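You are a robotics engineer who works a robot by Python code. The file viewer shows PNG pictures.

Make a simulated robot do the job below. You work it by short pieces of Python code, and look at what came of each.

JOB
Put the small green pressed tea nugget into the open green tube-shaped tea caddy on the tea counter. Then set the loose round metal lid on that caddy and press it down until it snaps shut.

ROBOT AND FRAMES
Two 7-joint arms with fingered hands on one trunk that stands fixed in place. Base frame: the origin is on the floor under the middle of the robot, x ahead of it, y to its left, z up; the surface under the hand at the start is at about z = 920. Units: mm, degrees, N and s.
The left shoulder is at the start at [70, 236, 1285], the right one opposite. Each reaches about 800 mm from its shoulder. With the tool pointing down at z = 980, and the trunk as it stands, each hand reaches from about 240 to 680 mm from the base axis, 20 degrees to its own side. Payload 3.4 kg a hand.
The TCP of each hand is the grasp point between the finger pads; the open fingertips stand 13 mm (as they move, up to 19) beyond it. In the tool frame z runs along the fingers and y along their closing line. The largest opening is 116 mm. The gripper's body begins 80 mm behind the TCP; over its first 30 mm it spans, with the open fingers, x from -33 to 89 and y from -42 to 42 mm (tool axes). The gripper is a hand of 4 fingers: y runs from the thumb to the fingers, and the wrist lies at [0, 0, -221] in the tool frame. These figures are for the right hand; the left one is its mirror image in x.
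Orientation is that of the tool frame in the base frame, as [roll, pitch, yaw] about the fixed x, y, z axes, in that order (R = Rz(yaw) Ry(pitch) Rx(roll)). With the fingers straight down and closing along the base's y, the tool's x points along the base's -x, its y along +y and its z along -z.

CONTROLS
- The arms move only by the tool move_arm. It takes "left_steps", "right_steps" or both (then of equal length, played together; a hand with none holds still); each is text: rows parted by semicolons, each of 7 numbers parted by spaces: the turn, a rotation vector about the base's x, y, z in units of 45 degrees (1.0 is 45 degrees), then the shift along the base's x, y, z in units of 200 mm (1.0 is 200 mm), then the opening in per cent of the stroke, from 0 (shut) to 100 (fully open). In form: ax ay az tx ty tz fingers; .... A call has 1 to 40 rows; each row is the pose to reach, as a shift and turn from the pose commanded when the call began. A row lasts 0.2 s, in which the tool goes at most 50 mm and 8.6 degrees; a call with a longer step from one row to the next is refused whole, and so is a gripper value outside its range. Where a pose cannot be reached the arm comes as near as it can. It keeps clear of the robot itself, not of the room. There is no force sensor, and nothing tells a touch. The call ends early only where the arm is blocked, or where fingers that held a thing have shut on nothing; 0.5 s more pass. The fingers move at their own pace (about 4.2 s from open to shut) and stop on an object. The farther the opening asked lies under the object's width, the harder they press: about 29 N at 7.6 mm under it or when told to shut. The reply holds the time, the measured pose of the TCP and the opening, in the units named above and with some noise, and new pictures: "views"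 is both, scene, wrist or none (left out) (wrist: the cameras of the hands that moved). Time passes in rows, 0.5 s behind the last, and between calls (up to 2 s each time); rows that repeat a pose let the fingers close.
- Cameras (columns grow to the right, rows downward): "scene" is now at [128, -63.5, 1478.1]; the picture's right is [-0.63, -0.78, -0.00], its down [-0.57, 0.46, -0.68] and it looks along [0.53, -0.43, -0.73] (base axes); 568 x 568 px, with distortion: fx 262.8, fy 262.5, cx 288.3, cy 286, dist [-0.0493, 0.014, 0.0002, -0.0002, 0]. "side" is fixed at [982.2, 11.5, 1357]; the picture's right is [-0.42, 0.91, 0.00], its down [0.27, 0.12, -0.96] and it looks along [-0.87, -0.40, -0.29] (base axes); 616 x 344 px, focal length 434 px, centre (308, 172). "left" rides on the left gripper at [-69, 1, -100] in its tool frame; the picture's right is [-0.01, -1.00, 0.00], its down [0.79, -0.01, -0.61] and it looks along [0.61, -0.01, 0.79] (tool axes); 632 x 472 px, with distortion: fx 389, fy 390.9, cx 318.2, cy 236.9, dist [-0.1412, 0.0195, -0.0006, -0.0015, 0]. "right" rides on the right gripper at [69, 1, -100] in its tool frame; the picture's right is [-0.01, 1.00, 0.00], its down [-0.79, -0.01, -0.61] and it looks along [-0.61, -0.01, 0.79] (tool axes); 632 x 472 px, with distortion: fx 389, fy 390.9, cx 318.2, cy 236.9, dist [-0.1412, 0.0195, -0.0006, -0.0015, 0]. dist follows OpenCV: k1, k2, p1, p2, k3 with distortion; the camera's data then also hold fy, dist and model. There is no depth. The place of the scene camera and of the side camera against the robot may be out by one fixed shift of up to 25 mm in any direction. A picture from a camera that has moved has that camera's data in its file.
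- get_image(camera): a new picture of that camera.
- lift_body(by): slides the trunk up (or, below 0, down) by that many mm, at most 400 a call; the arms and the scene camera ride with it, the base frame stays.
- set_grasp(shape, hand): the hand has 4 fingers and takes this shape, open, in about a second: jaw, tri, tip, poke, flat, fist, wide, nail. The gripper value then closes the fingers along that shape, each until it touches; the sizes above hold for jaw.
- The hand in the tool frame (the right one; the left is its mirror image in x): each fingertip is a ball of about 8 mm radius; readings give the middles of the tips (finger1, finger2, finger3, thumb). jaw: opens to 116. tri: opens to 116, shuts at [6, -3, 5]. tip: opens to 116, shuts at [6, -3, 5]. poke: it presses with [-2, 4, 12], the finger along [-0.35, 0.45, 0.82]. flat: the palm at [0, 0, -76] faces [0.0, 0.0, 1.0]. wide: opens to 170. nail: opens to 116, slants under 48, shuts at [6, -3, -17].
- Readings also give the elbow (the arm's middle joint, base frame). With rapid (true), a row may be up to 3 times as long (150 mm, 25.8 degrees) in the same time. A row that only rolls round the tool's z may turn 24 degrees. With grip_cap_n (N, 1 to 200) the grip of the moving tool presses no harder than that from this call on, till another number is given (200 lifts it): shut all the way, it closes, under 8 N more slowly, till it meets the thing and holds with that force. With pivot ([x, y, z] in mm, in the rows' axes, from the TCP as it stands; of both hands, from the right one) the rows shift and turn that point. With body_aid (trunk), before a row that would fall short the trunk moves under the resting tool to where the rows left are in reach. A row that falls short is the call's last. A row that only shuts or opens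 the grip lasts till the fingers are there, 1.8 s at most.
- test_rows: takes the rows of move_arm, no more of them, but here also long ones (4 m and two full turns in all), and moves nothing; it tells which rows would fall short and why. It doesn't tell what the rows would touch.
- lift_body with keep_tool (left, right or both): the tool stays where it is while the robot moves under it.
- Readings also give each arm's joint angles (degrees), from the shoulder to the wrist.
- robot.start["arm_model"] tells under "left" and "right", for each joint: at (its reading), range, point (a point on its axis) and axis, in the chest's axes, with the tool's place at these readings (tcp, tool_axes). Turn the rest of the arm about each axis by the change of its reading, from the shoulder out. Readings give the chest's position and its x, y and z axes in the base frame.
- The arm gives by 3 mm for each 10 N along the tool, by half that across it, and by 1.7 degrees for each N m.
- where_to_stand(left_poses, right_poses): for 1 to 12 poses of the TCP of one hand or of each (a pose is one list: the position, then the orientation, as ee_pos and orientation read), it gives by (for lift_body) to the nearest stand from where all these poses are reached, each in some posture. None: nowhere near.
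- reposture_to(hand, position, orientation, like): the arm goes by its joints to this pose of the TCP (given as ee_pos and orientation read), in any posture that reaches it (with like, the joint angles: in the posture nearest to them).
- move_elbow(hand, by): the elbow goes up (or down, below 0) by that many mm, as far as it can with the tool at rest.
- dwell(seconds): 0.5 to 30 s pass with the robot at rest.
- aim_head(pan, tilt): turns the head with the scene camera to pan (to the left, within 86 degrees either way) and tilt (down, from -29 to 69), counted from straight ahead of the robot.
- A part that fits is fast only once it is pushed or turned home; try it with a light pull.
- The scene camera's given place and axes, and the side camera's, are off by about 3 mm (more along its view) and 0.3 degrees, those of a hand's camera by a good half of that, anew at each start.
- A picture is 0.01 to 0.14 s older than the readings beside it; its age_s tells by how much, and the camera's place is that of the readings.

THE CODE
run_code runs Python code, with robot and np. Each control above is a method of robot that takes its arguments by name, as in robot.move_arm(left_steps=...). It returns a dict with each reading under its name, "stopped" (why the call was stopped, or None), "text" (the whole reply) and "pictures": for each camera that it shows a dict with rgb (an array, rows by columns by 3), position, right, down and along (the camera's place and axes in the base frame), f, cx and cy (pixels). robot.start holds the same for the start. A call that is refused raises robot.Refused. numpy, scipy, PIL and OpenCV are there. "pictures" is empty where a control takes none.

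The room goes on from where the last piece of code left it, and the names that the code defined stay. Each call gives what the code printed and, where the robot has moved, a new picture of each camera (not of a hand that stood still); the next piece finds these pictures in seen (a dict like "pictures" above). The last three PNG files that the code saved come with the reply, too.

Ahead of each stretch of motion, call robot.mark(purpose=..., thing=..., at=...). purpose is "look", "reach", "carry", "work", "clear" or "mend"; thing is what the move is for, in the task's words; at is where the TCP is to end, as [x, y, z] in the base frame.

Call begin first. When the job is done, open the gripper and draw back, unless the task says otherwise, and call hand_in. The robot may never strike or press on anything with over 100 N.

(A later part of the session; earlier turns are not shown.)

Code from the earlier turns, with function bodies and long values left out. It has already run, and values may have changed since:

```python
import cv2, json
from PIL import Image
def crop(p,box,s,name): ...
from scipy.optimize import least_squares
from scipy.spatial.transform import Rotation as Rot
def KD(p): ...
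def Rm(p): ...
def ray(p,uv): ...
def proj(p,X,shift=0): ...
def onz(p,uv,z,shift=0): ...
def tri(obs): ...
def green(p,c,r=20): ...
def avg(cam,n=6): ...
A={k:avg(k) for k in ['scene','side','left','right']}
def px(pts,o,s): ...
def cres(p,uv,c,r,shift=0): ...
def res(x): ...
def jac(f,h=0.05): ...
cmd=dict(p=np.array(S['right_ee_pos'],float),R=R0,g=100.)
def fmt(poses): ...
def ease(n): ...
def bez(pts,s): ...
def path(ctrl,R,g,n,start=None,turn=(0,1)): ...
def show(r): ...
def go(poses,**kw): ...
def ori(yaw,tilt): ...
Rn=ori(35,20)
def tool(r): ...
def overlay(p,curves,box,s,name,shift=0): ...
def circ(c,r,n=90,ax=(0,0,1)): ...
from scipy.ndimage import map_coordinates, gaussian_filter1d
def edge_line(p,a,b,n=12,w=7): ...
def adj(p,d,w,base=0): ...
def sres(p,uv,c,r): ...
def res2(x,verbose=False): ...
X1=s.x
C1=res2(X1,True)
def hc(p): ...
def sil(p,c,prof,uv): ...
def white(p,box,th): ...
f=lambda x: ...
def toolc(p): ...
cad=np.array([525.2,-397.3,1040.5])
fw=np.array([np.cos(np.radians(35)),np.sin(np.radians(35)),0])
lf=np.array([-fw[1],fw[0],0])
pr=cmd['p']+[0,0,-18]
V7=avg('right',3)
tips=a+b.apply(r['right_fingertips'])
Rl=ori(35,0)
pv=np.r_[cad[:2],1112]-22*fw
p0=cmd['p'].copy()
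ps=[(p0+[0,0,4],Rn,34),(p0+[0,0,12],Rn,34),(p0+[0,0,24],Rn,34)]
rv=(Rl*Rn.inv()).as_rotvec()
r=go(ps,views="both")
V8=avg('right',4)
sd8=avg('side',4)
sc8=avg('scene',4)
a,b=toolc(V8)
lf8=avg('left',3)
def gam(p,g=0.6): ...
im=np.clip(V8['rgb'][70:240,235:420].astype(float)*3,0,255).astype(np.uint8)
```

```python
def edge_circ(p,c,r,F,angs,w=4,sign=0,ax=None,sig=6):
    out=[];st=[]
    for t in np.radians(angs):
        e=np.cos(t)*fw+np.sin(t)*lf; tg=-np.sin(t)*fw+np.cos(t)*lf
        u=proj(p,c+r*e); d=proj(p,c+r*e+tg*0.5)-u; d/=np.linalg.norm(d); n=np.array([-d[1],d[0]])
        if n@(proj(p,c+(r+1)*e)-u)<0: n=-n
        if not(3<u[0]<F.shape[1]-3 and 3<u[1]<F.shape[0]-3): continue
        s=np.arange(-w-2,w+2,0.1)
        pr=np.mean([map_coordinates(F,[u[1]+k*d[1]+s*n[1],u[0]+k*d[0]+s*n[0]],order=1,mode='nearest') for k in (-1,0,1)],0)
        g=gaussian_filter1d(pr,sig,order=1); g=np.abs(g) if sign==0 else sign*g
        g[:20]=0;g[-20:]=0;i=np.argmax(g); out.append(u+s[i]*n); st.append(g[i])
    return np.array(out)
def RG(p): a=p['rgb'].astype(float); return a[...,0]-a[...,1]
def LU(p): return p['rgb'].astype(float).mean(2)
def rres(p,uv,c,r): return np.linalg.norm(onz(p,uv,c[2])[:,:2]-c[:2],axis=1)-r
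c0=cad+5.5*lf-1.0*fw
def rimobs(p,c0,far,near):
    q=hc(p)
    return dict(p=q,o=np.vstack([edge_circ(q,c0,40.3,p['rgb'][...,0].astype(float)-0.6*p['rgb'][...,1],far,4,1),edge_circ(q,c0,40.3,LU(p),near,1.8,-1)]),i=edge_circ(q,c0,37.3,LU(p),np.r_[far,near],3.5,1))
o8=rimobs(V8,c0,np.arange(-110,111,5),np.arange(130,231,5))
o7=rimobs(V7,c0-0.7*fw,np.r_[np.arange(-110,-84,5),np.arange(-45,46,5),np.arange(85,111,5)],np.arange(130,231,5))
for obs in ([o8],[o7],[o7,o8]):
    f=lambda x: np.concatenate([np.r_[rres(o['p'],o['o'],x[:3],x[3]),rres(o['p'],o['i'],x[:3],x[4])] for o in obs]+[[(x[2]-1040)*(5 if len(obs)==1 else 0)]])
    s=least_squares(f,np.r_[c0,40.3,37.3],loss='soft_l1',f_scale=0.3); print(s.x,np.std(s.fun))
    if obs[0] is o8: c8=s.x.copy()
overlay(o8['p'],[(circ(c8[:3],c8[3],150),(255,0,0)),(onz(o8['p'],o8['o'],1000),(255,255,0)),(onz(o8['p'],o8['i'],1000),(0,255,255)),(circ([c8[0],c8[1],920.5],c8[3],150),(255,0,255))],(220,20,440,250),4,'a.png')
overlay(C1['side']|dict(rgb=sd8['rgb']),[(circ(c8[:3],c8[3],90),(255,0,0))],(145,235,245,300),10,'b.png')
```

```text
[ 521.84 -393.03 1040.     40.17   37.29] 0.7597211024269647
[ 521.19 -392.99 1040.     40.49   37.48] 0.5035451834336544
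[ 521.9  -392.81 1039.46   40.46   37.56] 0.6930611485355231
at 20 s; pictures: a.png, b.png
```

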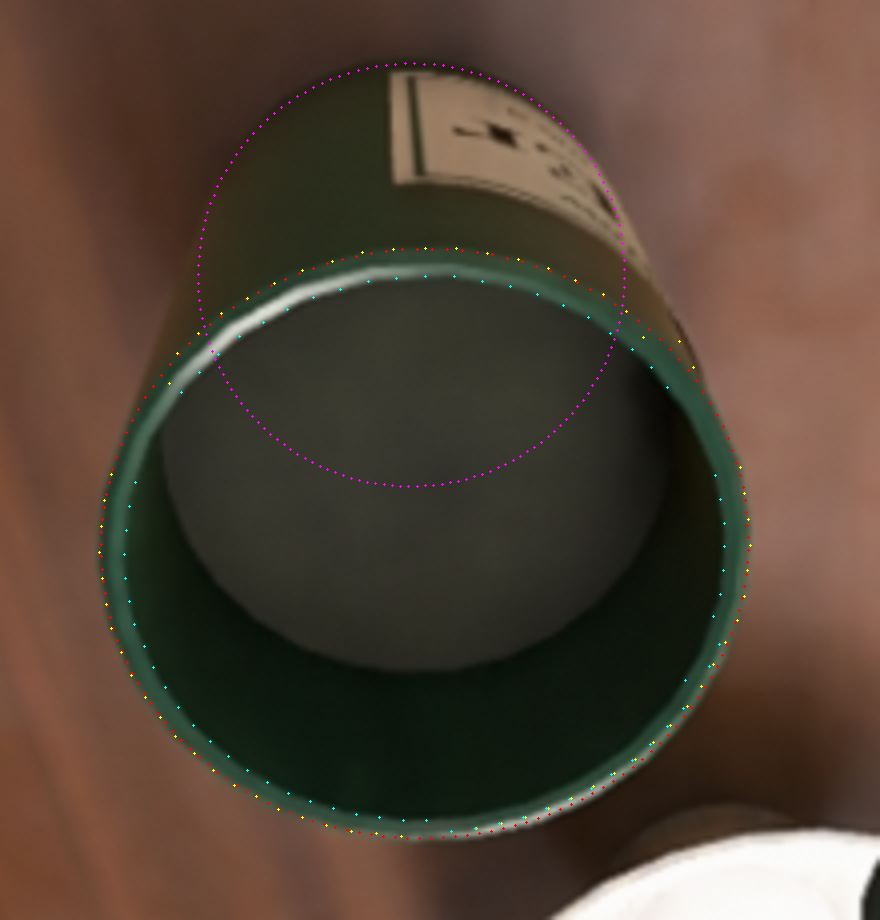

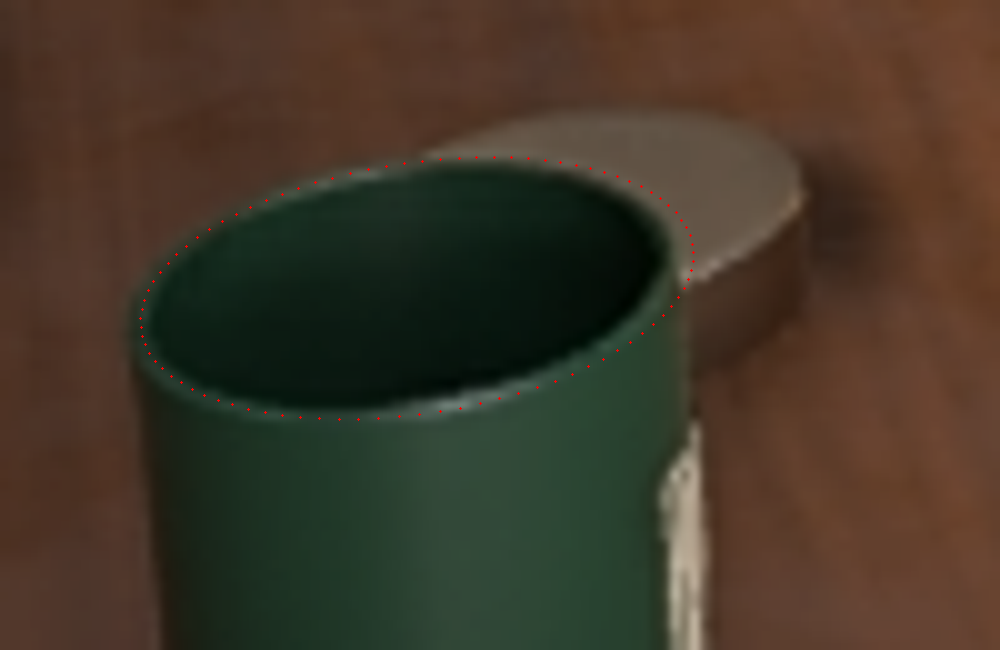

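```python
cad=c8[:3].copy()
lid=np.array([339.0,-510.0,940.5])
robot.mark(purpose="reach",thing="loose round metal lid",at=[339,-510,938])
pl=np.r_[lid[:2]-[-0.5,2.0],990]
ps=path([np.r_[pl[:2]+15*fw[:2],1110],pl],Rl,88,9)
t=robot.test_rows(right_steps=fmt(ps+[(pl-[0,0,55],Rl,88)]))['text']; print(t)
assert t.startswith('every')
r=go(ps,views="both",grip_cap_n=20); r9=r; V9=avg('right',4); sd9=avg('side',3)
a,b=toolc(V9); print(a,b.as_euler('xyz',degrees=True))
overlay(hc(V9),[(circ(lid,43.2,150),(255,0,0))],(170,0,470,260),4,'a.png')
```

```text
every row is in reach
right fingertips at the last pose, as now bent (base frame): [[295.0, -482.0, 930.0], [326.0, -460.0, 930.0], [381.0, -539.0, 930.0], [351.0, -560.0, 930.0]]
cmd [ 339.5 -512.   990. ] [ 180.    0. -145.]
stopped None
time_s 22.7
right_ee_pos [338.9, -511.4, 992.8]
right_orientation [180.0, 0.1, -145.0]
right_opening 103.4
right_fingertips [[18.8, 58.4, 5.2], [-19.2, 59.5, 5.2], [-18.3, -59.0, 5.4], [17.7, -59.1, 5.4]]
right_joint angles [-29.9, 62.3, 35.5, 107.6, -112.1, 99.1, 55.6]
right_elbow [34.0, -485.8, 1176.0]
chest position [1.7, -2.4, 1285.3]
[ 338.38 -511.18  991.96] [ 179.91    0.05 -144.97]
at 23 s; pictures: scene, right, side, a.png
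```

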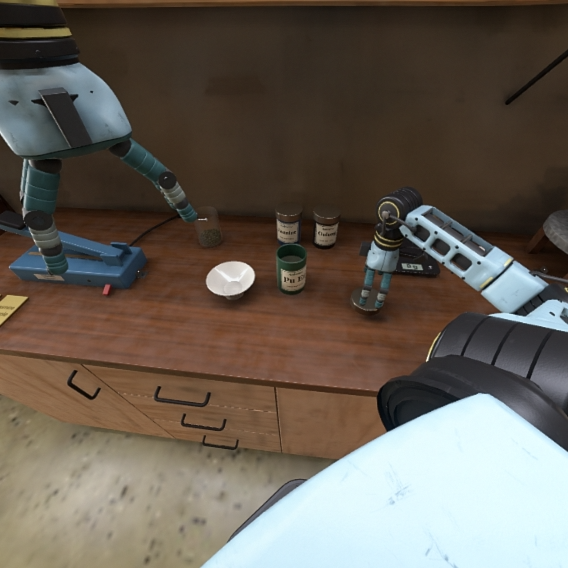

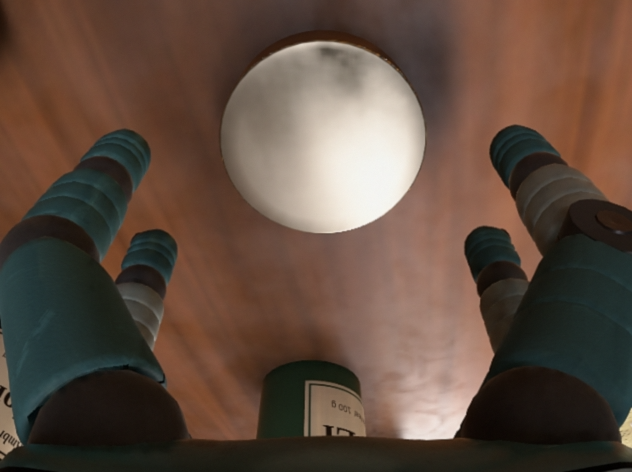

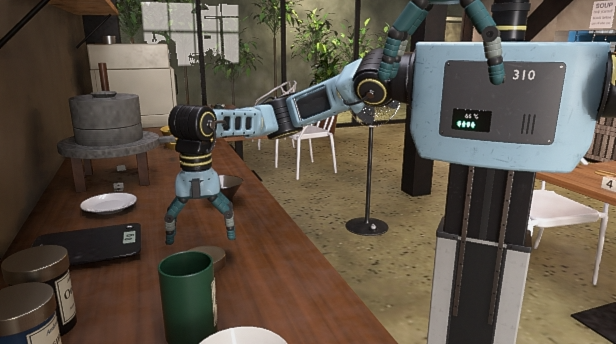

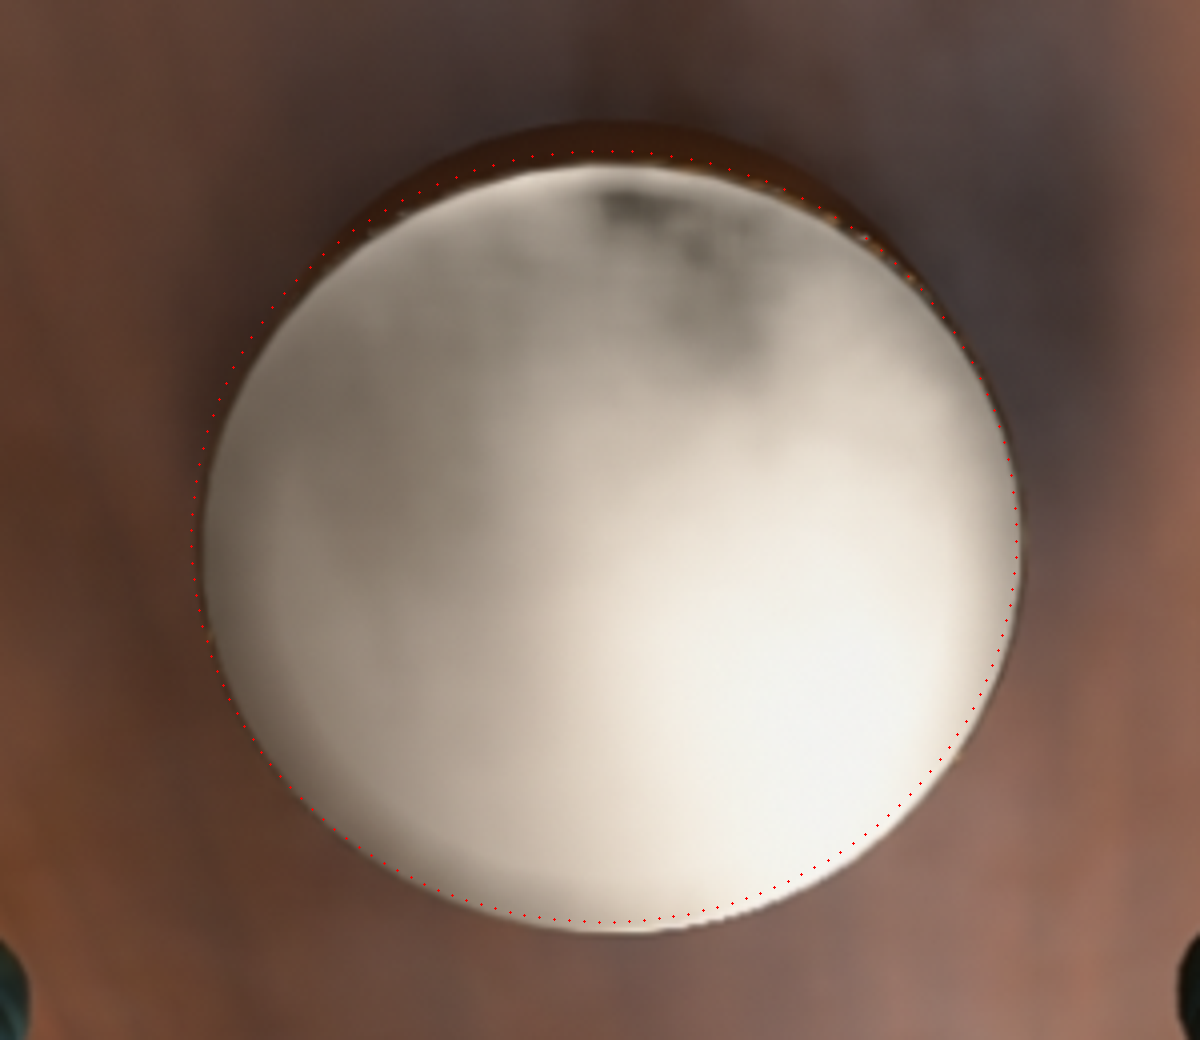

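```python
def fitlid(p,c0,angs,w=4,r0=43.2,fixz=True):
    q=hc(p); e=edge_circ(q,c0,r0,p['rgb'][...,2].astype(float)**0.6,angs,w,-1)
    f=(lambda x: rres(q,e,np.r_[x[:2],c0[2]],x[2])) if fixz else (lambda x: rres(q,e,x,r0))
    s=least_squares(f,np.r_[c0[:2],r0] if fixz else c0,loss='soft_l1',f_scale=0.2)
    return s.x,np.std(s.fun),e
x,sd,e=fitlid(V9,lid+1.4*fw+0.9*lf,np.arange(0,360,5)); print(x,sd)
lid=np.r_[x[:2],940.5]; rl=x[2]
a,b=toolc(V9)
pgl=cmd['p']+np.r_[lid[:2],937.8]-a
r=go(path([pgl+[0,0,20],pgl],Rl,84,5),views="both"); r10=r; V10=avg('right',3)
a,b=toolc(V10); print(a,b.as_euler('xyz',degrees=True))
overlay(hc(V10),[(circ(lid,rl,150),(255,0,0))],(100,30,540,360),3,'a.png')
```

```text
[ 339.67 -508.45   43.17] 0.18324866698828501
cmd [ 340.8  -509.27  935.84] [ 180.    0. -145.]
stopped None
time_s 24.1
right_ee_pos [338.5, -506.6, 935.9]
right_orientation [179.9, -0.1, -145.2]
right_opening 97.5
right_fingertips [[19.1, 57.0, 5.5], [-19.0, 55.9, 5.5], [-18.3, -56.2, 5.3], [17.9, -56.4, 4.3]]
right_joint angles [-29.5, 61.2, 26.9, 104.6, -115.5, 90.7, 55.6]
right_elbow [30.7, -480.7, 1165.5]
chest position [1.8, -2.6, 1285.3]
[ 338.34 -506.94  936.26] [ 179.86   -0.03 -145.02]
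at 24 s; pictures: scene, right, side, a.png
```

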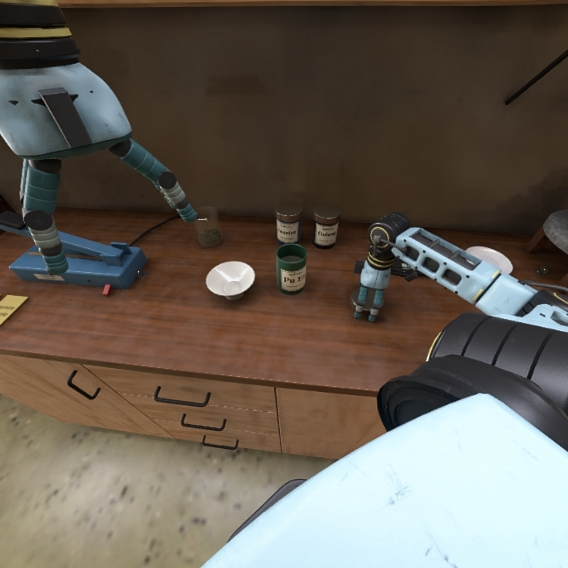

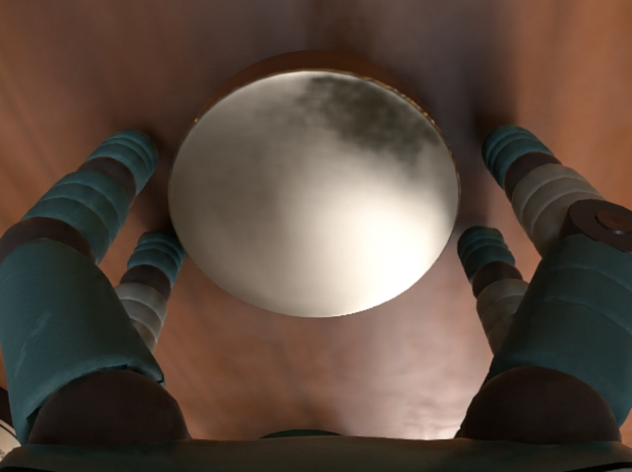

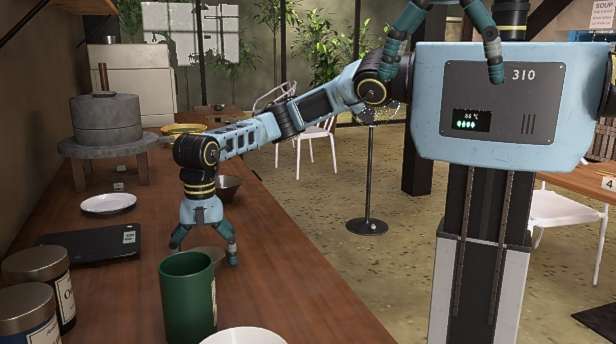

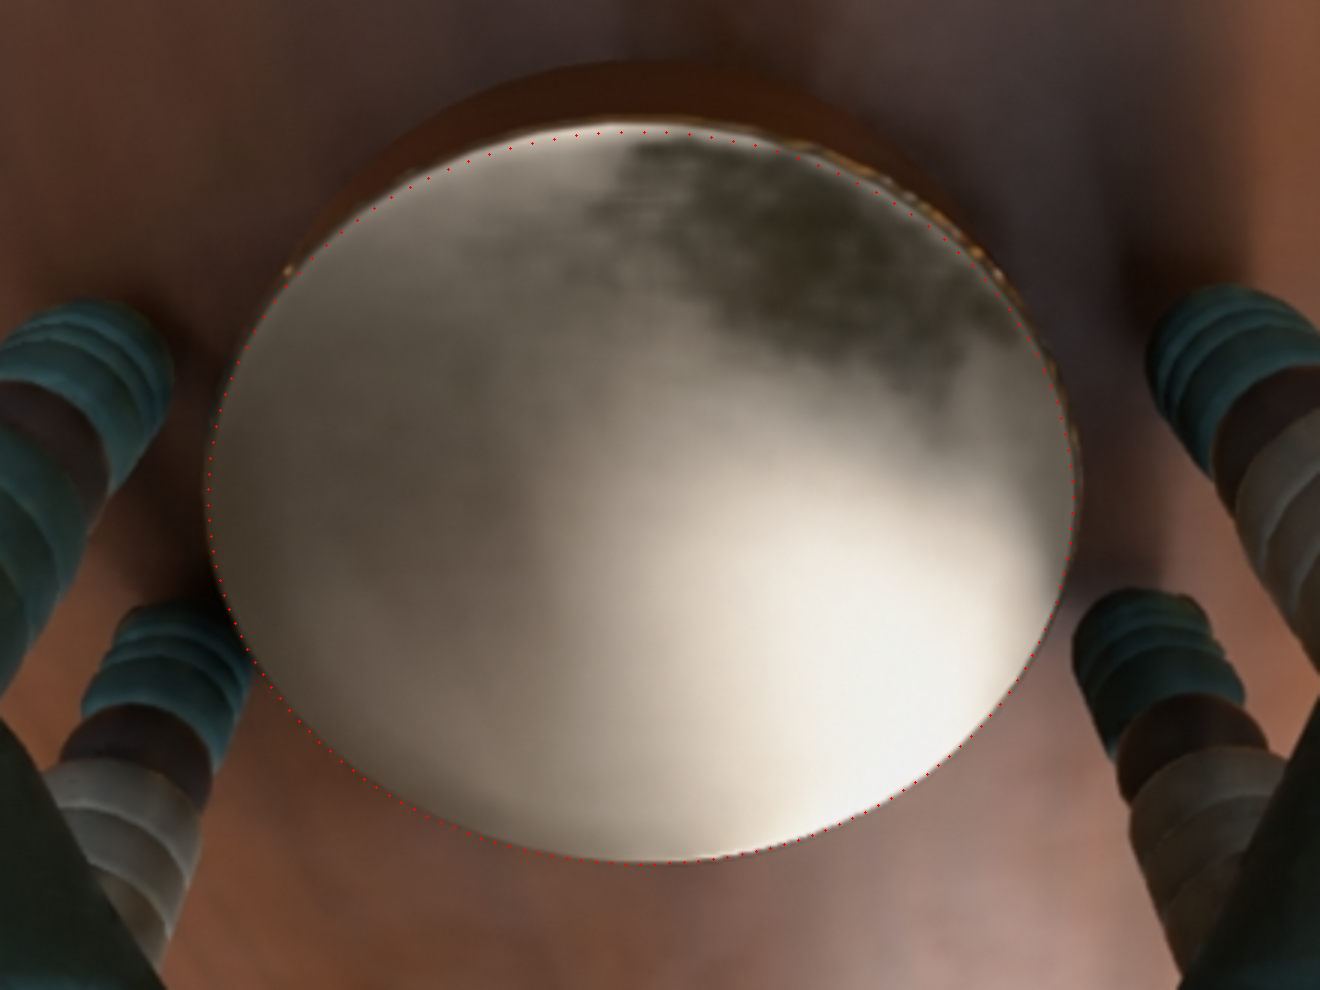

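```python
_,_,e9=fitlid(V9,lid,np.arange(0,360,5)); _,_,e10=fitlid(V10,lid,np.arange(0,360,5))
s=least_squares(lambda x: np.r_[rres(hc(V9),e9,x[:3],x[3]),rres(hc(V10),e10,x[:3],x[3])],np.r_[lid,43],loss='soft_l1',f_scale=0.2); print('lid',s.x,np.std(s.fun)); L1=s.x
pgl=cmd['p']-1.5*lf+[0,0,1.3]
r=go([(pgl,Rl,80),(pgl,Rl,58),(pgl,Rl,58)],views="both",grip_cap_n=20); r11=r; V11=avg('right',3)
a,b=toolc(V11); print(a,b.as_euler('xyz',degrees=True))
x,sd,e11=fitlid(V11,L1[:3],np.arange(0,360,5),w=7); print(x,sd)
overlay(hc(V11),[(circ(np.r_[x[:2],L1[2]],x[2],150),(255,0,0))],(100,30,540,360),3,'a.png')
```

```text
lid [ 339.93 -508.14  939.41   43.59] 0.2378473928980667
cmd [ 341.66 -510.5   937.14] [ 180.    0. -145.]
stopped None
time_s 25.3
right_ee_pos [340.0, -508.4, 937.0]
right_orientation [-180.0, 0.0, -145.2]
right_opening 74.1
right_fingertips [[19.3, 45.7, 4.7], [-19.0, 44.3, 5.1], [-18.5, -43.9, 5.2], [19.3, -44.3, 4.8]]
right_joint angles [-29.2, 61.4, 26.8, 104.3, -115.3, 90.7, 55.5]
right_elbow [32.0, -481.6, 1167.4]
chest position [1.8, -2.6, 1285.3]
[ 340.94 -507.06  939.81] [ 179.87    0.01 -145.06]
[ 341.95 -506.19   44.42] 1.6694853998288783
at 25 s; pictures: scene, right, side, a.png
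```

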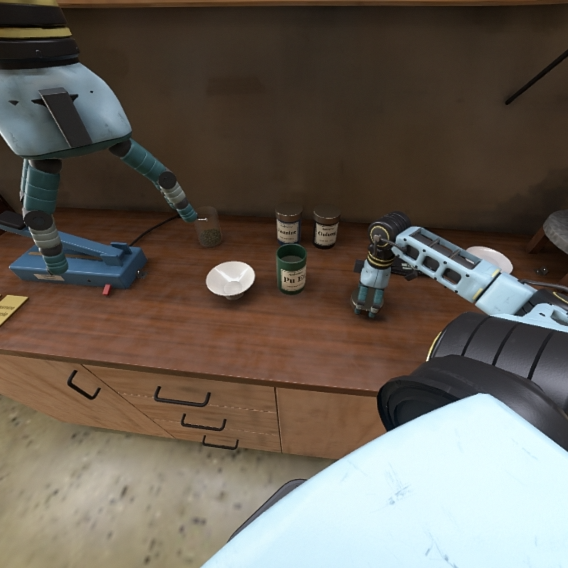

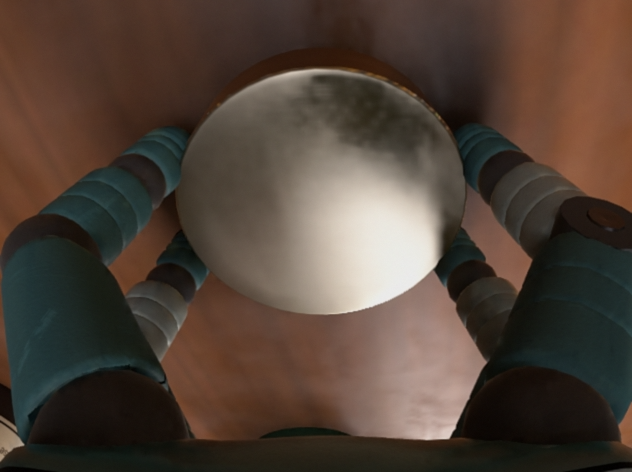

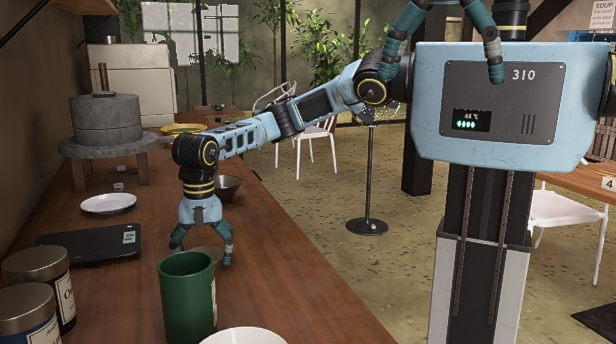

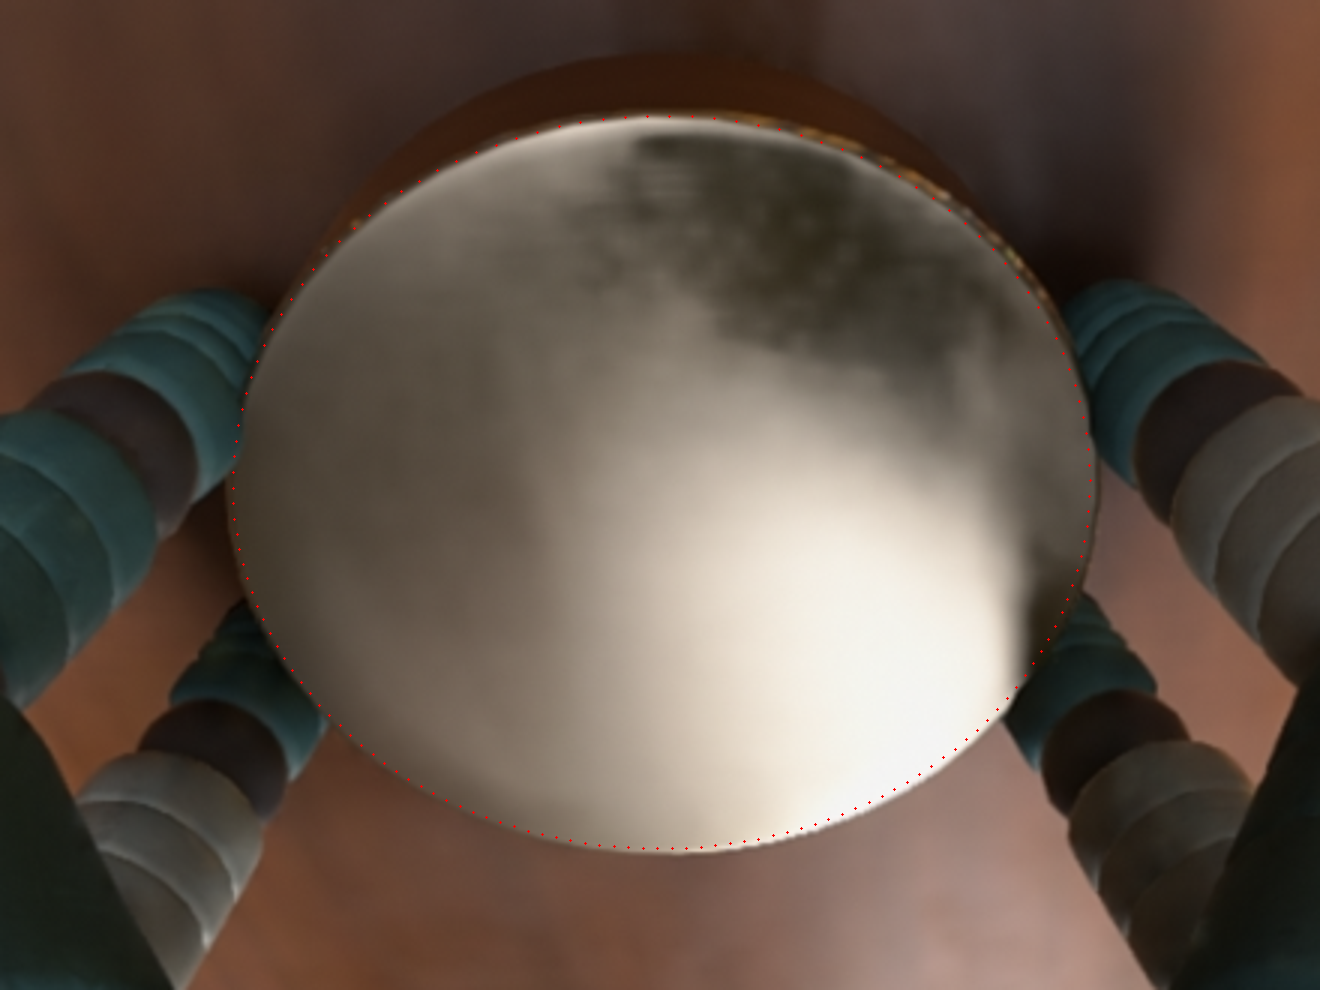

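```python
x,sd,e11=fitlid(V11,np.r_[341.5,-506.5,941.5],np.r_[np.arange(-48,49,4),np.arange(130,231,4),np.arange(76,92,3),np.arange(270,286,3)],w=7,r0=43.25,fixz=False)
a,b=toolc(V11); lid_t=b.inv().apply(x-a); print('lid in tool',lid_t,sd)
a8,_=toolc(V8); cadc=np.array([507.18,-409.92,1112.])+cad-a8; print('rim in cmd frame',cadc)
ph=np.r_[cadc[:2]-Rl.apply(lid_t)[:2],1072]; print(ph)
robot.mark(purpose="carry",thing="loose round metal lid",at=[round(ph[0]),round(ph[1]),1048])
p0=cmd['p'].copy()
ps=path([p0+[0,0,125],ph-110*fw+[0,0,30],ph+[0,0,22],ph],Rl,58,12)
print(np.array([np.r_[p[0],np.linalg.norm(p[0][:2]-ph[:2])] for p in ps]))
t=robot.test_rows(right_steps=fmt(ps+[(ph-[0,0,45],Rl,58)]))['text']; print(t)
assert t.startswith('every')
r=go(ps,views="both"); r12=r; V12=avg('right',5); sd12=avg('side',5); sc12=avg('scene',5)
a,b=toolc(V12); print(a,b.as_euler('xyz',degrees=True))
crop(gam(V12),(160,0,480,330),3,'a.png'); crop(gam(sd12),(140,205,240,305),10,'b.png'); crop(gam(sc12),(262,215,322,300),12,'c.png')
```

```text
lid in tool [ 0.56  0.33 -3.2 ] 0.8299851967922126
rim in cmd frame [ 522.39 -395.17 1037.23]
[ 523.03 -395.12 1072.  ]
[[ 341.72 -510.46  942.34  214.89]
 [ 342.63 -509.94  957.56  213.84]
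 [ 346.57 -507.64  981.36  209.29]
 [ 356.82 -501.59 1010.57  197.39]
 [ 375.94 -490.08 1039.71  175.08]
 [ 402.94 -473.47 1063.11  143.39]
 [ 433.75 -454.08 1078.28  106.99]
 [ 464.03 -434.58 1085.73   70.98]
 [ 490.4  -417.23 1086.97   39.42]
 [ 510.29 -403.87 1083.5    15.45]
 [ 521.38 -396.27 1076.67    2.01]
 [ 523.03 -395.12 1072.      0.  ]]
every row is in reach
right fingertips at the last pose, as now bent (base frame): [[480.0, -367.0, 1022.0], [512.0, -347.0, 1022.0], [562.0, -419.0, 1022.0], [531.0, -441.0, 1022.0]]
cmd [ 523.03 -395.12 1072.  ] [ 180.    0. -145.]
stopped None
time_s 28.2
right_ee_pos [522.1, -393.5, 1071.9]
right_orientation [179.9, -0.1, -145.2]
right_opening 74.1
right_fingertips [[19.3, 45.7, 4.7], [-19.0, 44.3, 5.1], [-18.5, -43.9, 5.2], [19.3, -44.3, 4.8]]
right_joint angles [-50.1, 130.7, 30.6, 81.5, -59.7, 69.6, 68.3]
right_elbow [232.8, -437.7, 1388.2]
chest position [4.1, -3.2, 1285.0]
[ 523.19 -392.17 1073.57] [ 179.88   -0.02 -145.03]
at 28 s; pictures: scene, right, side, a.png, b.png, c.png
```

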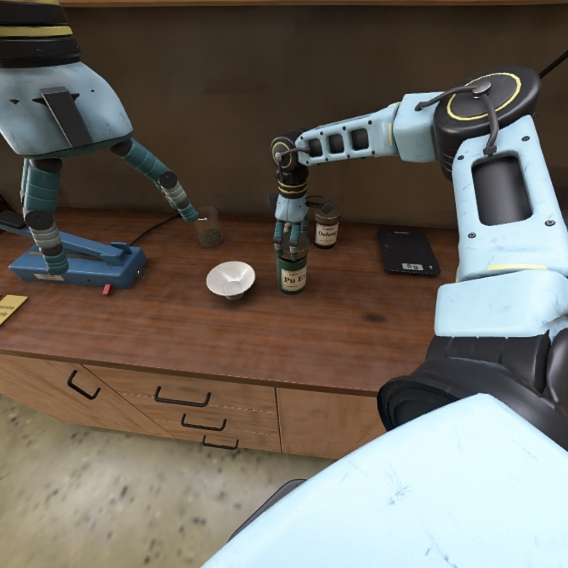

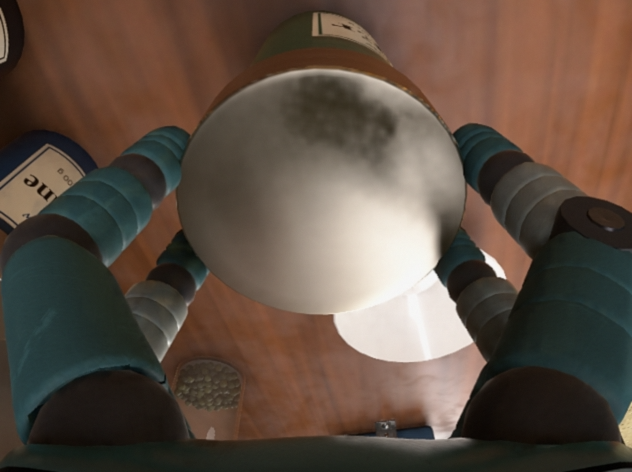

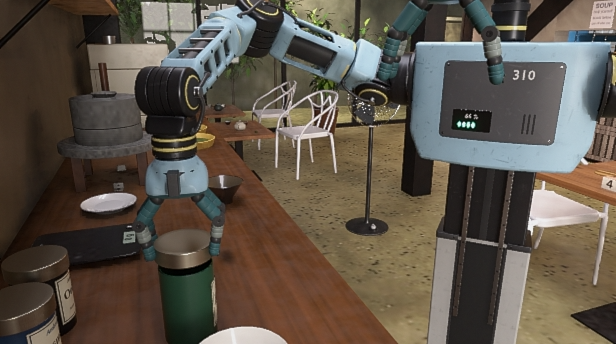

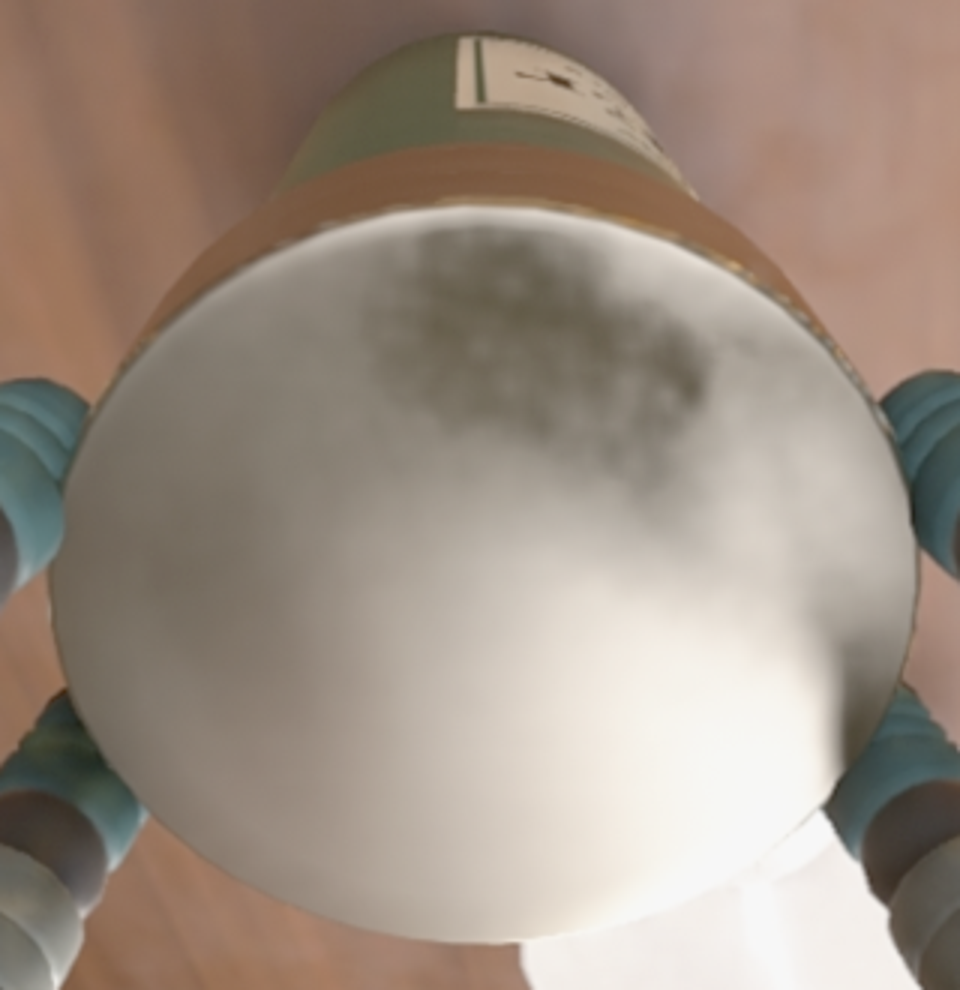

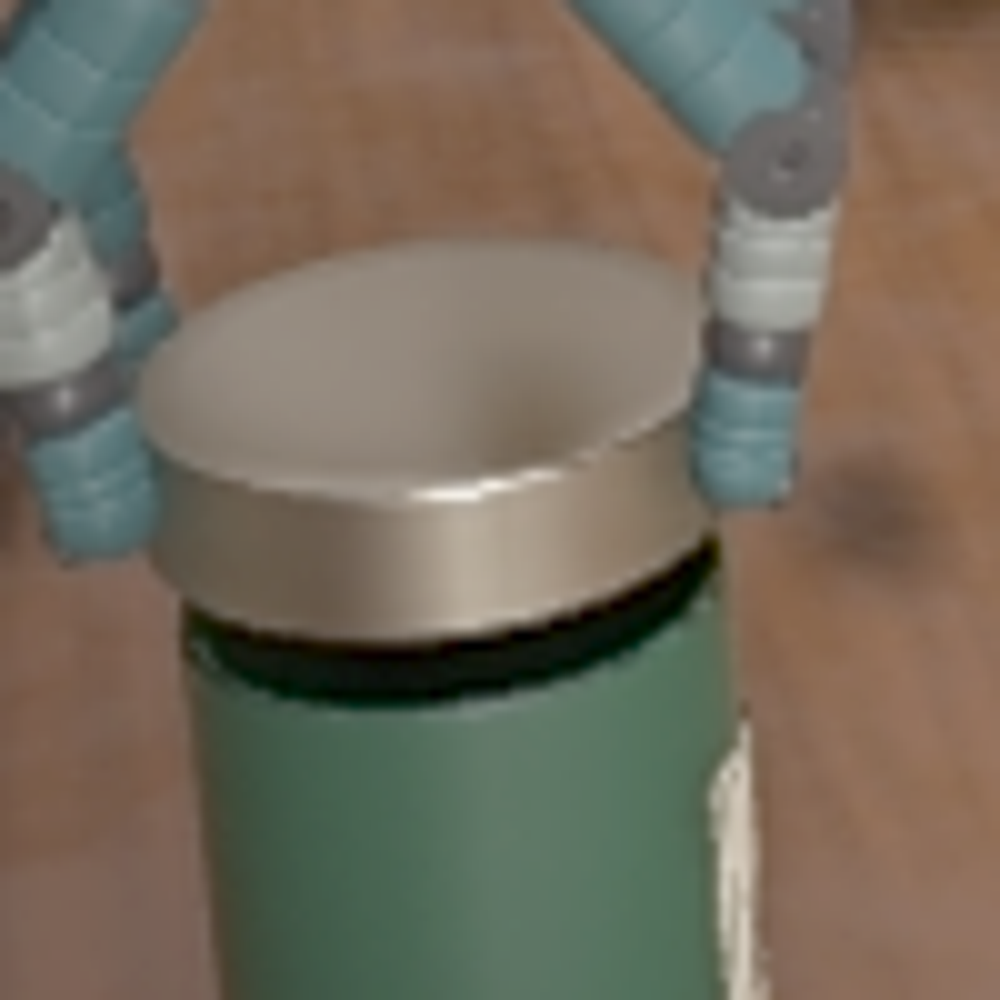

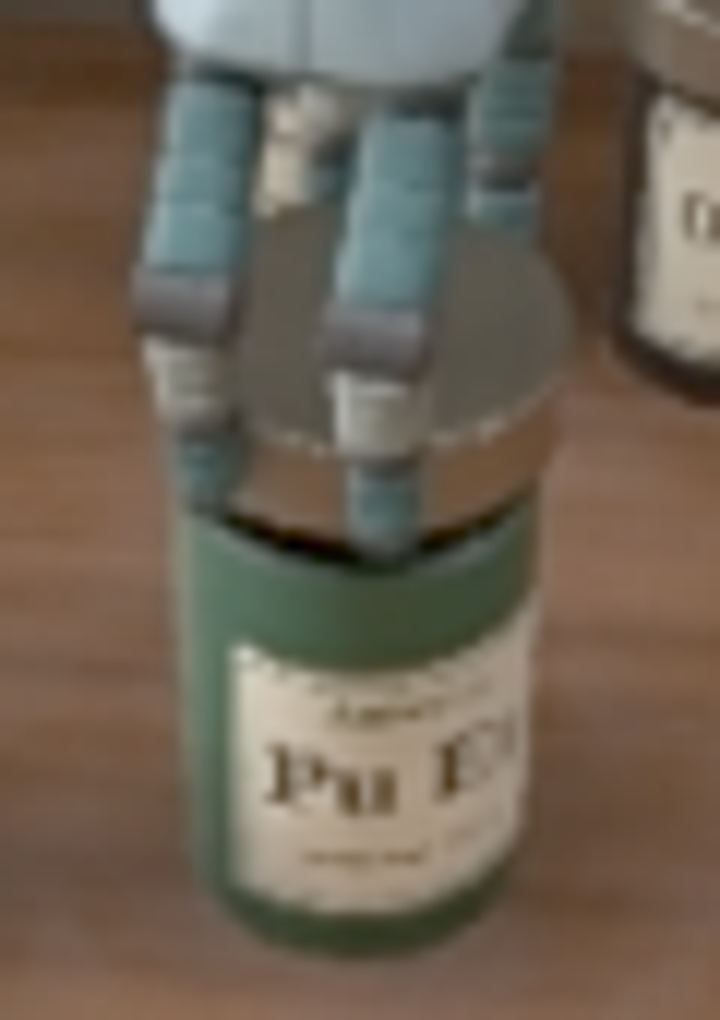

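```python
def edge_seg(F,a,b,n=8,w=3,sign=0):
    a=np.array(a,float);b=np.array(b,float);d=(b-a)/np.linalg.norm(b-a);nn=np.array([-d[1],d[0]]);out=[]
    for t in np.linspace(0,1,n):
        c=a+(b-a)*t; s=np.arange(-w-2,w+2,0.1)
        pr=np.mean([map_coordinates(F,[(c[1]+k*d[1]+s*nn[1]),(c[0]+k*d[0]+s*nn[0])],order=1) for k in (-1,0,1)],0)
        g=gaussian_filter1d(pr,6,order=1); g=np.abs(g) if sign==0 else g*sign; g[:20]=0;g[-20:]=0; out.append(c+s[np.argmax(g)]*nn)
    return np.array(out)
def corner(p,c):
    F=p['rgb'][...,0].astype(float); c=np.array(c,float)
    e1=edge_seg(F,c+[0,-4],c+[0,-20],sign=-1); e2=edge_seg(F,c+[3,0],c+[12,0.3],sign=-1,w=2)
    u=np.polyval(np.polyfit(e1[:,1],e1[:,0],1),c[1]); return np.array([u,e2[:,1].mean()]),e1
k8,l8=corner(V8,(318,65.5)); k12,l12=corner(V12,(311.5,36)); print(k8,k12,l8[[0,-1]],l12[[0,-1]])
def oncyl(p,uv,c,r):
    d=ray(p,uv);o=p['position'];v=o[:2]-c[:2];A_=d[:2]@d[:2];B_=v@d[:2];C_=v@v-r*r
    return o+d*(-B_-np.sqrt(B_*B_-A_*C_))/A_
# label top height from the first right picture (shallower view)
kA=oncyl(C1['right'],px([(222,435)],(255,140),9)[0],X1[:2],40.5); print('label corner first view',kA,X1[2]-kA[2])
zk=1040-(X1[2]-kA[2])
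K8=onz(hc(V8),k8,zk); print('K8',K8,np.linalg.norm(K8[:2]-cad[:2]))
q12=hc(V12); q12['position']=q12['position']+[0,0,(V8['position'][2]-40)-V12['position'][2]]
K12=onz(q12,k12,zk); print('K12',K12,K12-K8); q12['position']=q12['position']+K8-K12
print('camera shift seen',q12['position']-hc(V8)['position'],'commanded',cmd['p']-[507.18,-409.92,1112.])
a,b=toolc(V12); l0=a+b.apply(lid_t)
F=V12['rgb'].astype(float)
etop=np.vstack([edge_circ(hc(V12),l0,43.25,F[...,2]**0.6,np.r_[np.arange(-48,2,3),np.arange(130,231,4)],4,-1),edge_circ(hc(V12),l0,43.25,F[...,0]-F[...,1],np.r_[np.arange(74,90,2),np.arange(272,288,2)],4,1)])
ebot=edge_circ(hc(V12),l0-[0,0,20.5],43.25,F[...,0]-F[...,1],np.arange(155,206,3),5,-1)
for rl_ in (43.0,43.25,43.5):
    s=least_squares(lambda x:rres(q12,etop,x,rl_),l0,loss='soft_l1',f_scale=0.2); d=s.x-cad
    sb=least_squares(lambda x:rres(q12,ebot,np.r_[x,s.x[2]-20.5],rl_+0.2),l0[:2]); db=np.r_[sb.x-cad[:2],0]
    print(rl_,'top',s.x,np.std(s.fun).round(2),'fw,lf',(d@fw).round(2),(d@lf).round(2),'bottom fw,lf',(db@fw).round(2),(db@lf).round(2),np.std(sb.fun).round(2))
s=least_squares(lambda x:rres(q12,etop,x,43.25),l0,loss='soft_l1',f_scale=0.2); Lh=s.x
overlay(q12|dict(rgb=gam(V12)),[(circ(Lh,43.25,120),(255,0,0)),(circ(Lh-[0,0,20.5],43.25,120),(255,0,255)),(circ(cad,40.2,120),(0,0,255)),(onz(q12,np.vstack([etop,ebot,k12]),1000),(255,255,0))],(160,0,480,330),4,'a.png')
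sq=C1['side']|dict(rgb=gam(sd12)); shf=1.6*lf
overlay(sq,[(circ(Lh,43.25),(255,0,0)),(circ(Lh-[0,0,20.5],43.25),(255,0,255)),(circ(cad,40.2),(0,0,255))],(140,215,240,295),12,'b.png',shf)
```

```text
[320.9   65.38] [314.4   35.71] [[320.9  61.5]
 [320.9  45.5]] [[314.4  32. ]
 [306.5  16. ]]
label corner first view [ 493.3  -422.3  1011.65] 27.827873593502318
K8 [ 489.43 -417.77 1012.17] 40.76958666605851
K12 [ 490.52 -416.68 1012.17] [1.09 1.09 0.  ]
camera shift seen [ 15.61  14.82 -40.  ] commanded [ 15.85  14.8  -40.  ]
43.0 top [ 521.14 -393.35 1077.95] 0.66 fw,lf -0.76 0.14 bottom fw,lf -1.78 0.06 0.03
43.25 top [ 521.45 -393.13 1077.39] 0.67 fw,lf -0.37 0.14 bottom fw,lf -1.42 0.06 0.03
43.5 top [ 521.77 -392.91 1076.83] 0.67 fw,lf 0.01 0.14 bottom fw,lf -1.06 0.06 0.03
at 28 s; pictures: a.png, b.png
```

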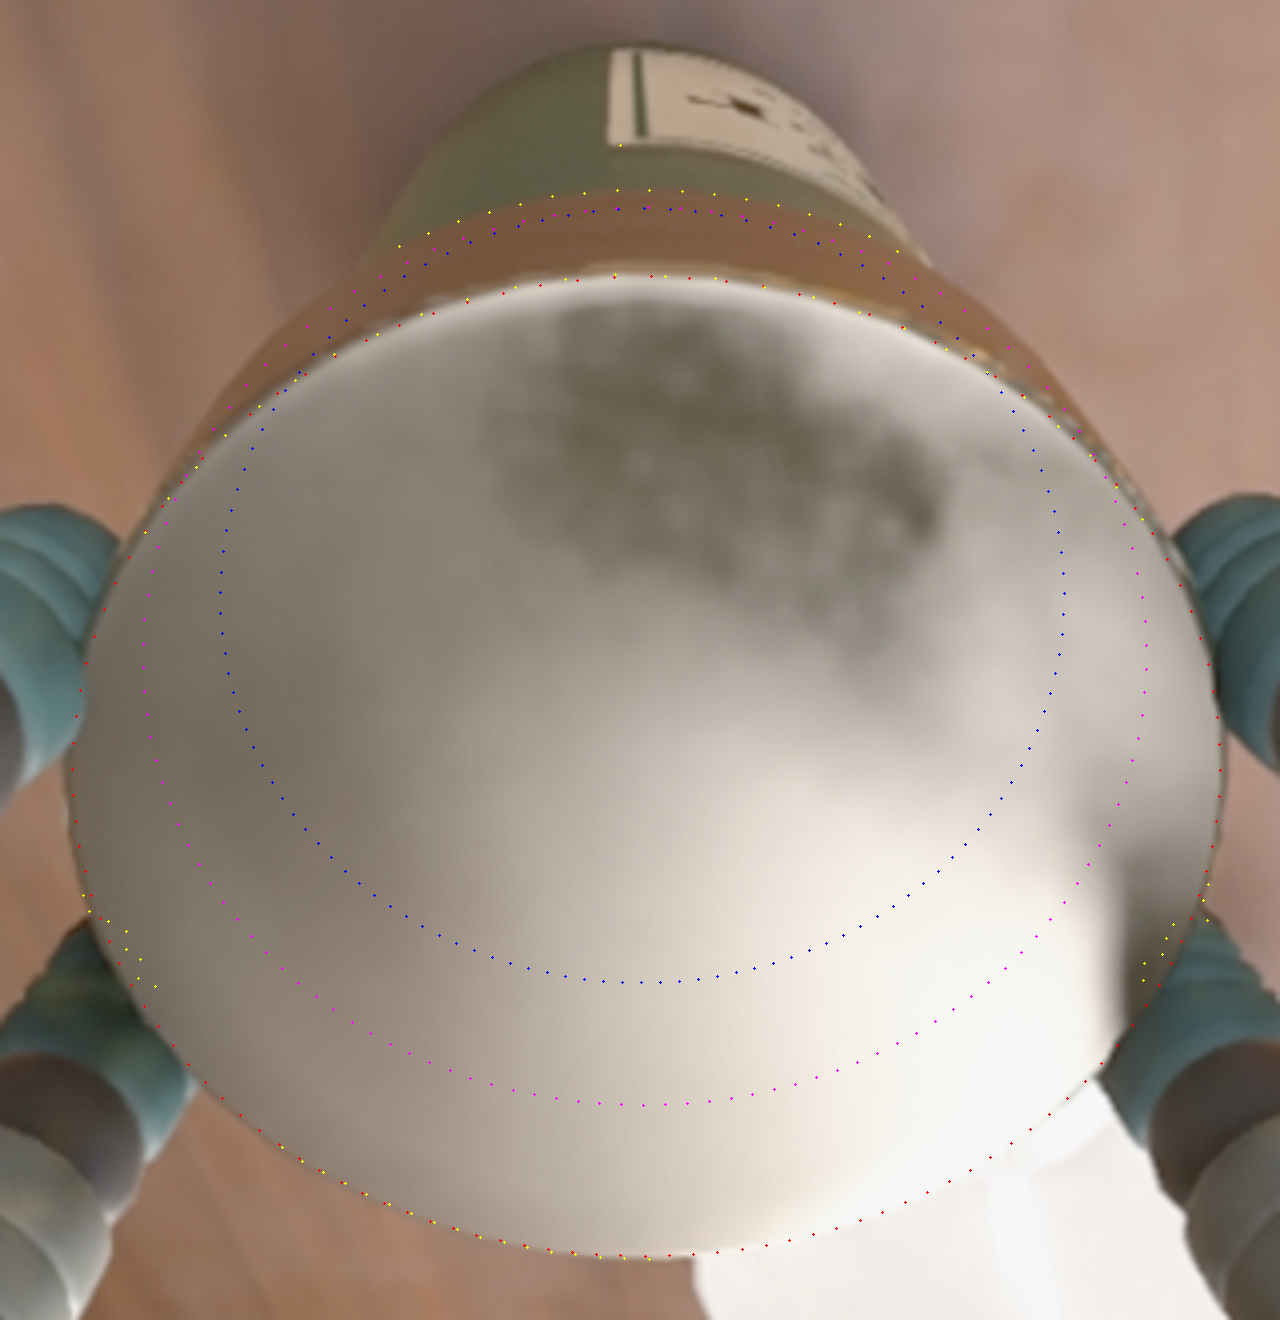

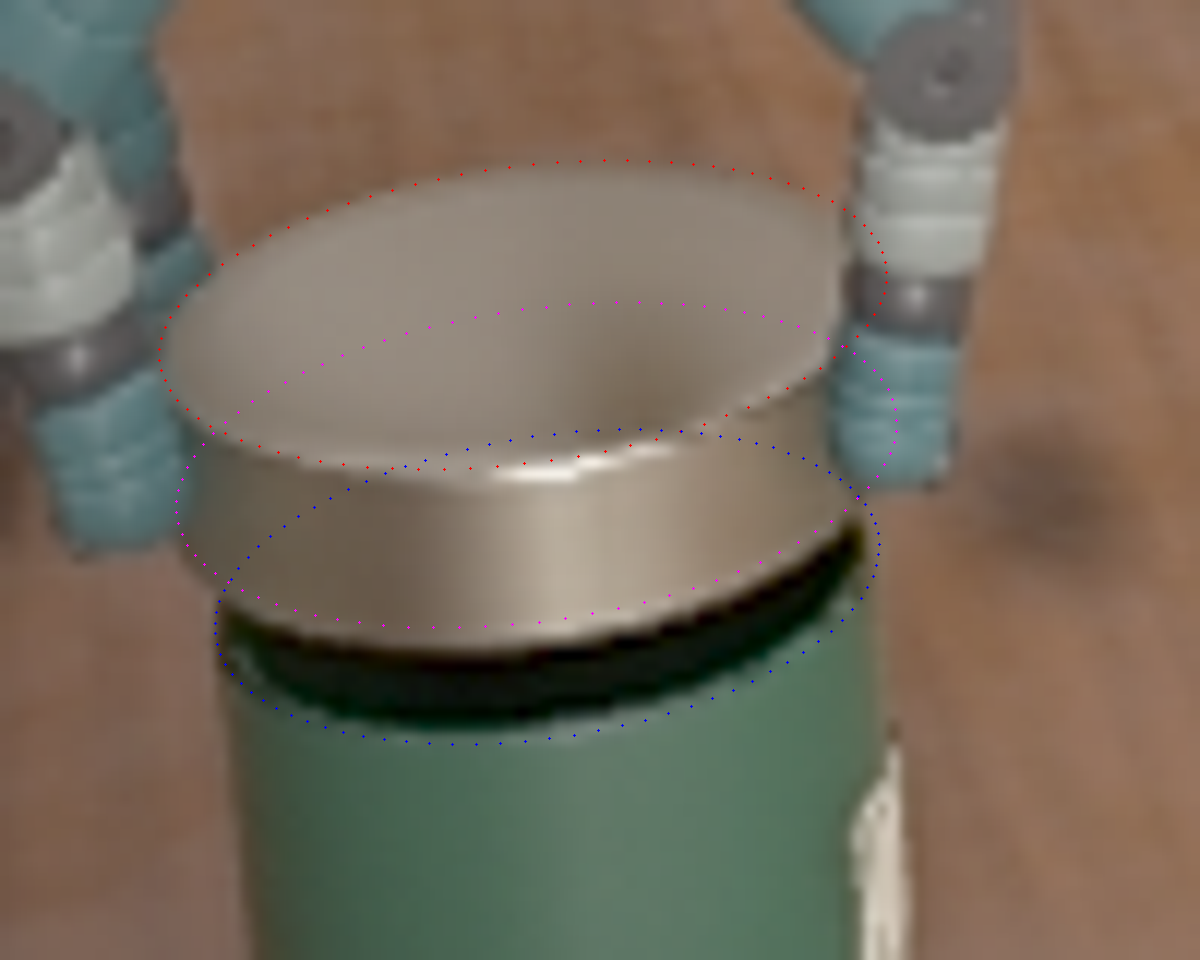

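```python
def corner(p,c):
    F=p['rgb'][...,0].astype(float); c=np.array(c,float)
    e1=edge_seg(F,c+[0,-3],c+[0,-10],sign=1); e2=edge_seg(F,c+[3,0],c+[12,0.3],sign=-1,w=2)
    return np.array([np.polyval(np.polyfit(e1[:,1],e1[:,0],1),c[1]),e2[:,1].mean()])
k8=corner(V8,(318,65.5)); k12=corner(V12,(311.5,36)); K8=onz(hc(V8),k8,zk); dK=K8-onz(q12,k12,zk); print(k8,k12,dK@fw,dK@lf)
off=(-0.2+dK@fw)*fw+(0.1+dK@lf)*lf; print(off)
assert np.linalg.norm(off)<1
pc=cmd['p']-off
r=go([(np.r_[pc[:2],z],Rl,58) for z in (1069,1064,1060,1057,1054,1051,1049)],views="both"); r13=r
V13=avg('right',4); sd13=avg('side',5); sc13=avg('scene',4)
a,b=toolc(V13); print(a,b.as_euler('xyz',degrees=True))
def lidview(sd,z,name):
    overlay(C1['side']|dict(rgb=gam(sd)),[(circ(np.r_[cad[:2],z],43.5),(255,0,0)),(circ(np.r_[cad[:2],z-22],44),(255,0,255)),(circ(cad,40.2),(0,0,255))],(140,225,240,305),12,name,shf)
lidview(sd13,1076.3-23,'b.png')
overlay(q12|dict(rgb=gam(V13)),[(circ(Lh,43.25,120),(255,0,0)),(onz(q12,ebot,1000),(255,255,0))],(160,0,480,330),3,'a.png')
```

```text
[317.86  65.38] [311.45  35.71] -0.005680472184877242 -0.38189803576811915
[-0.01 -0.35 -0.  ]
cmd [ 523.04 -394.77 1049.  ] [ 180.    0. -145.]
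stopped None
time_s 30.1
right_ee_pos [520.9, -393.0, 1048.3]
right_orientation [-180.0, 0.0, -145.2]
right_opening 74.1
right_fingertips [[19.3, 45.7, 4.7], [-19.0, 44.3, 5.1], [-18.5, -43.9, 5.2], [19.3, -44.3, 4.8]]
right_joint angles [-52.6, 130.9, 29.9, 81.8, -60.1, 66.3, 68.7]
right_elbow [236.2, -431.7, 1379.7]
chest position [4.1, -3.0, 1285.0]
[ 521.74 -392.59 1050.14] [ 179.85    0.03 -145.05]
at 30 s; pictures: scene, right, side, b.png, a.png
```

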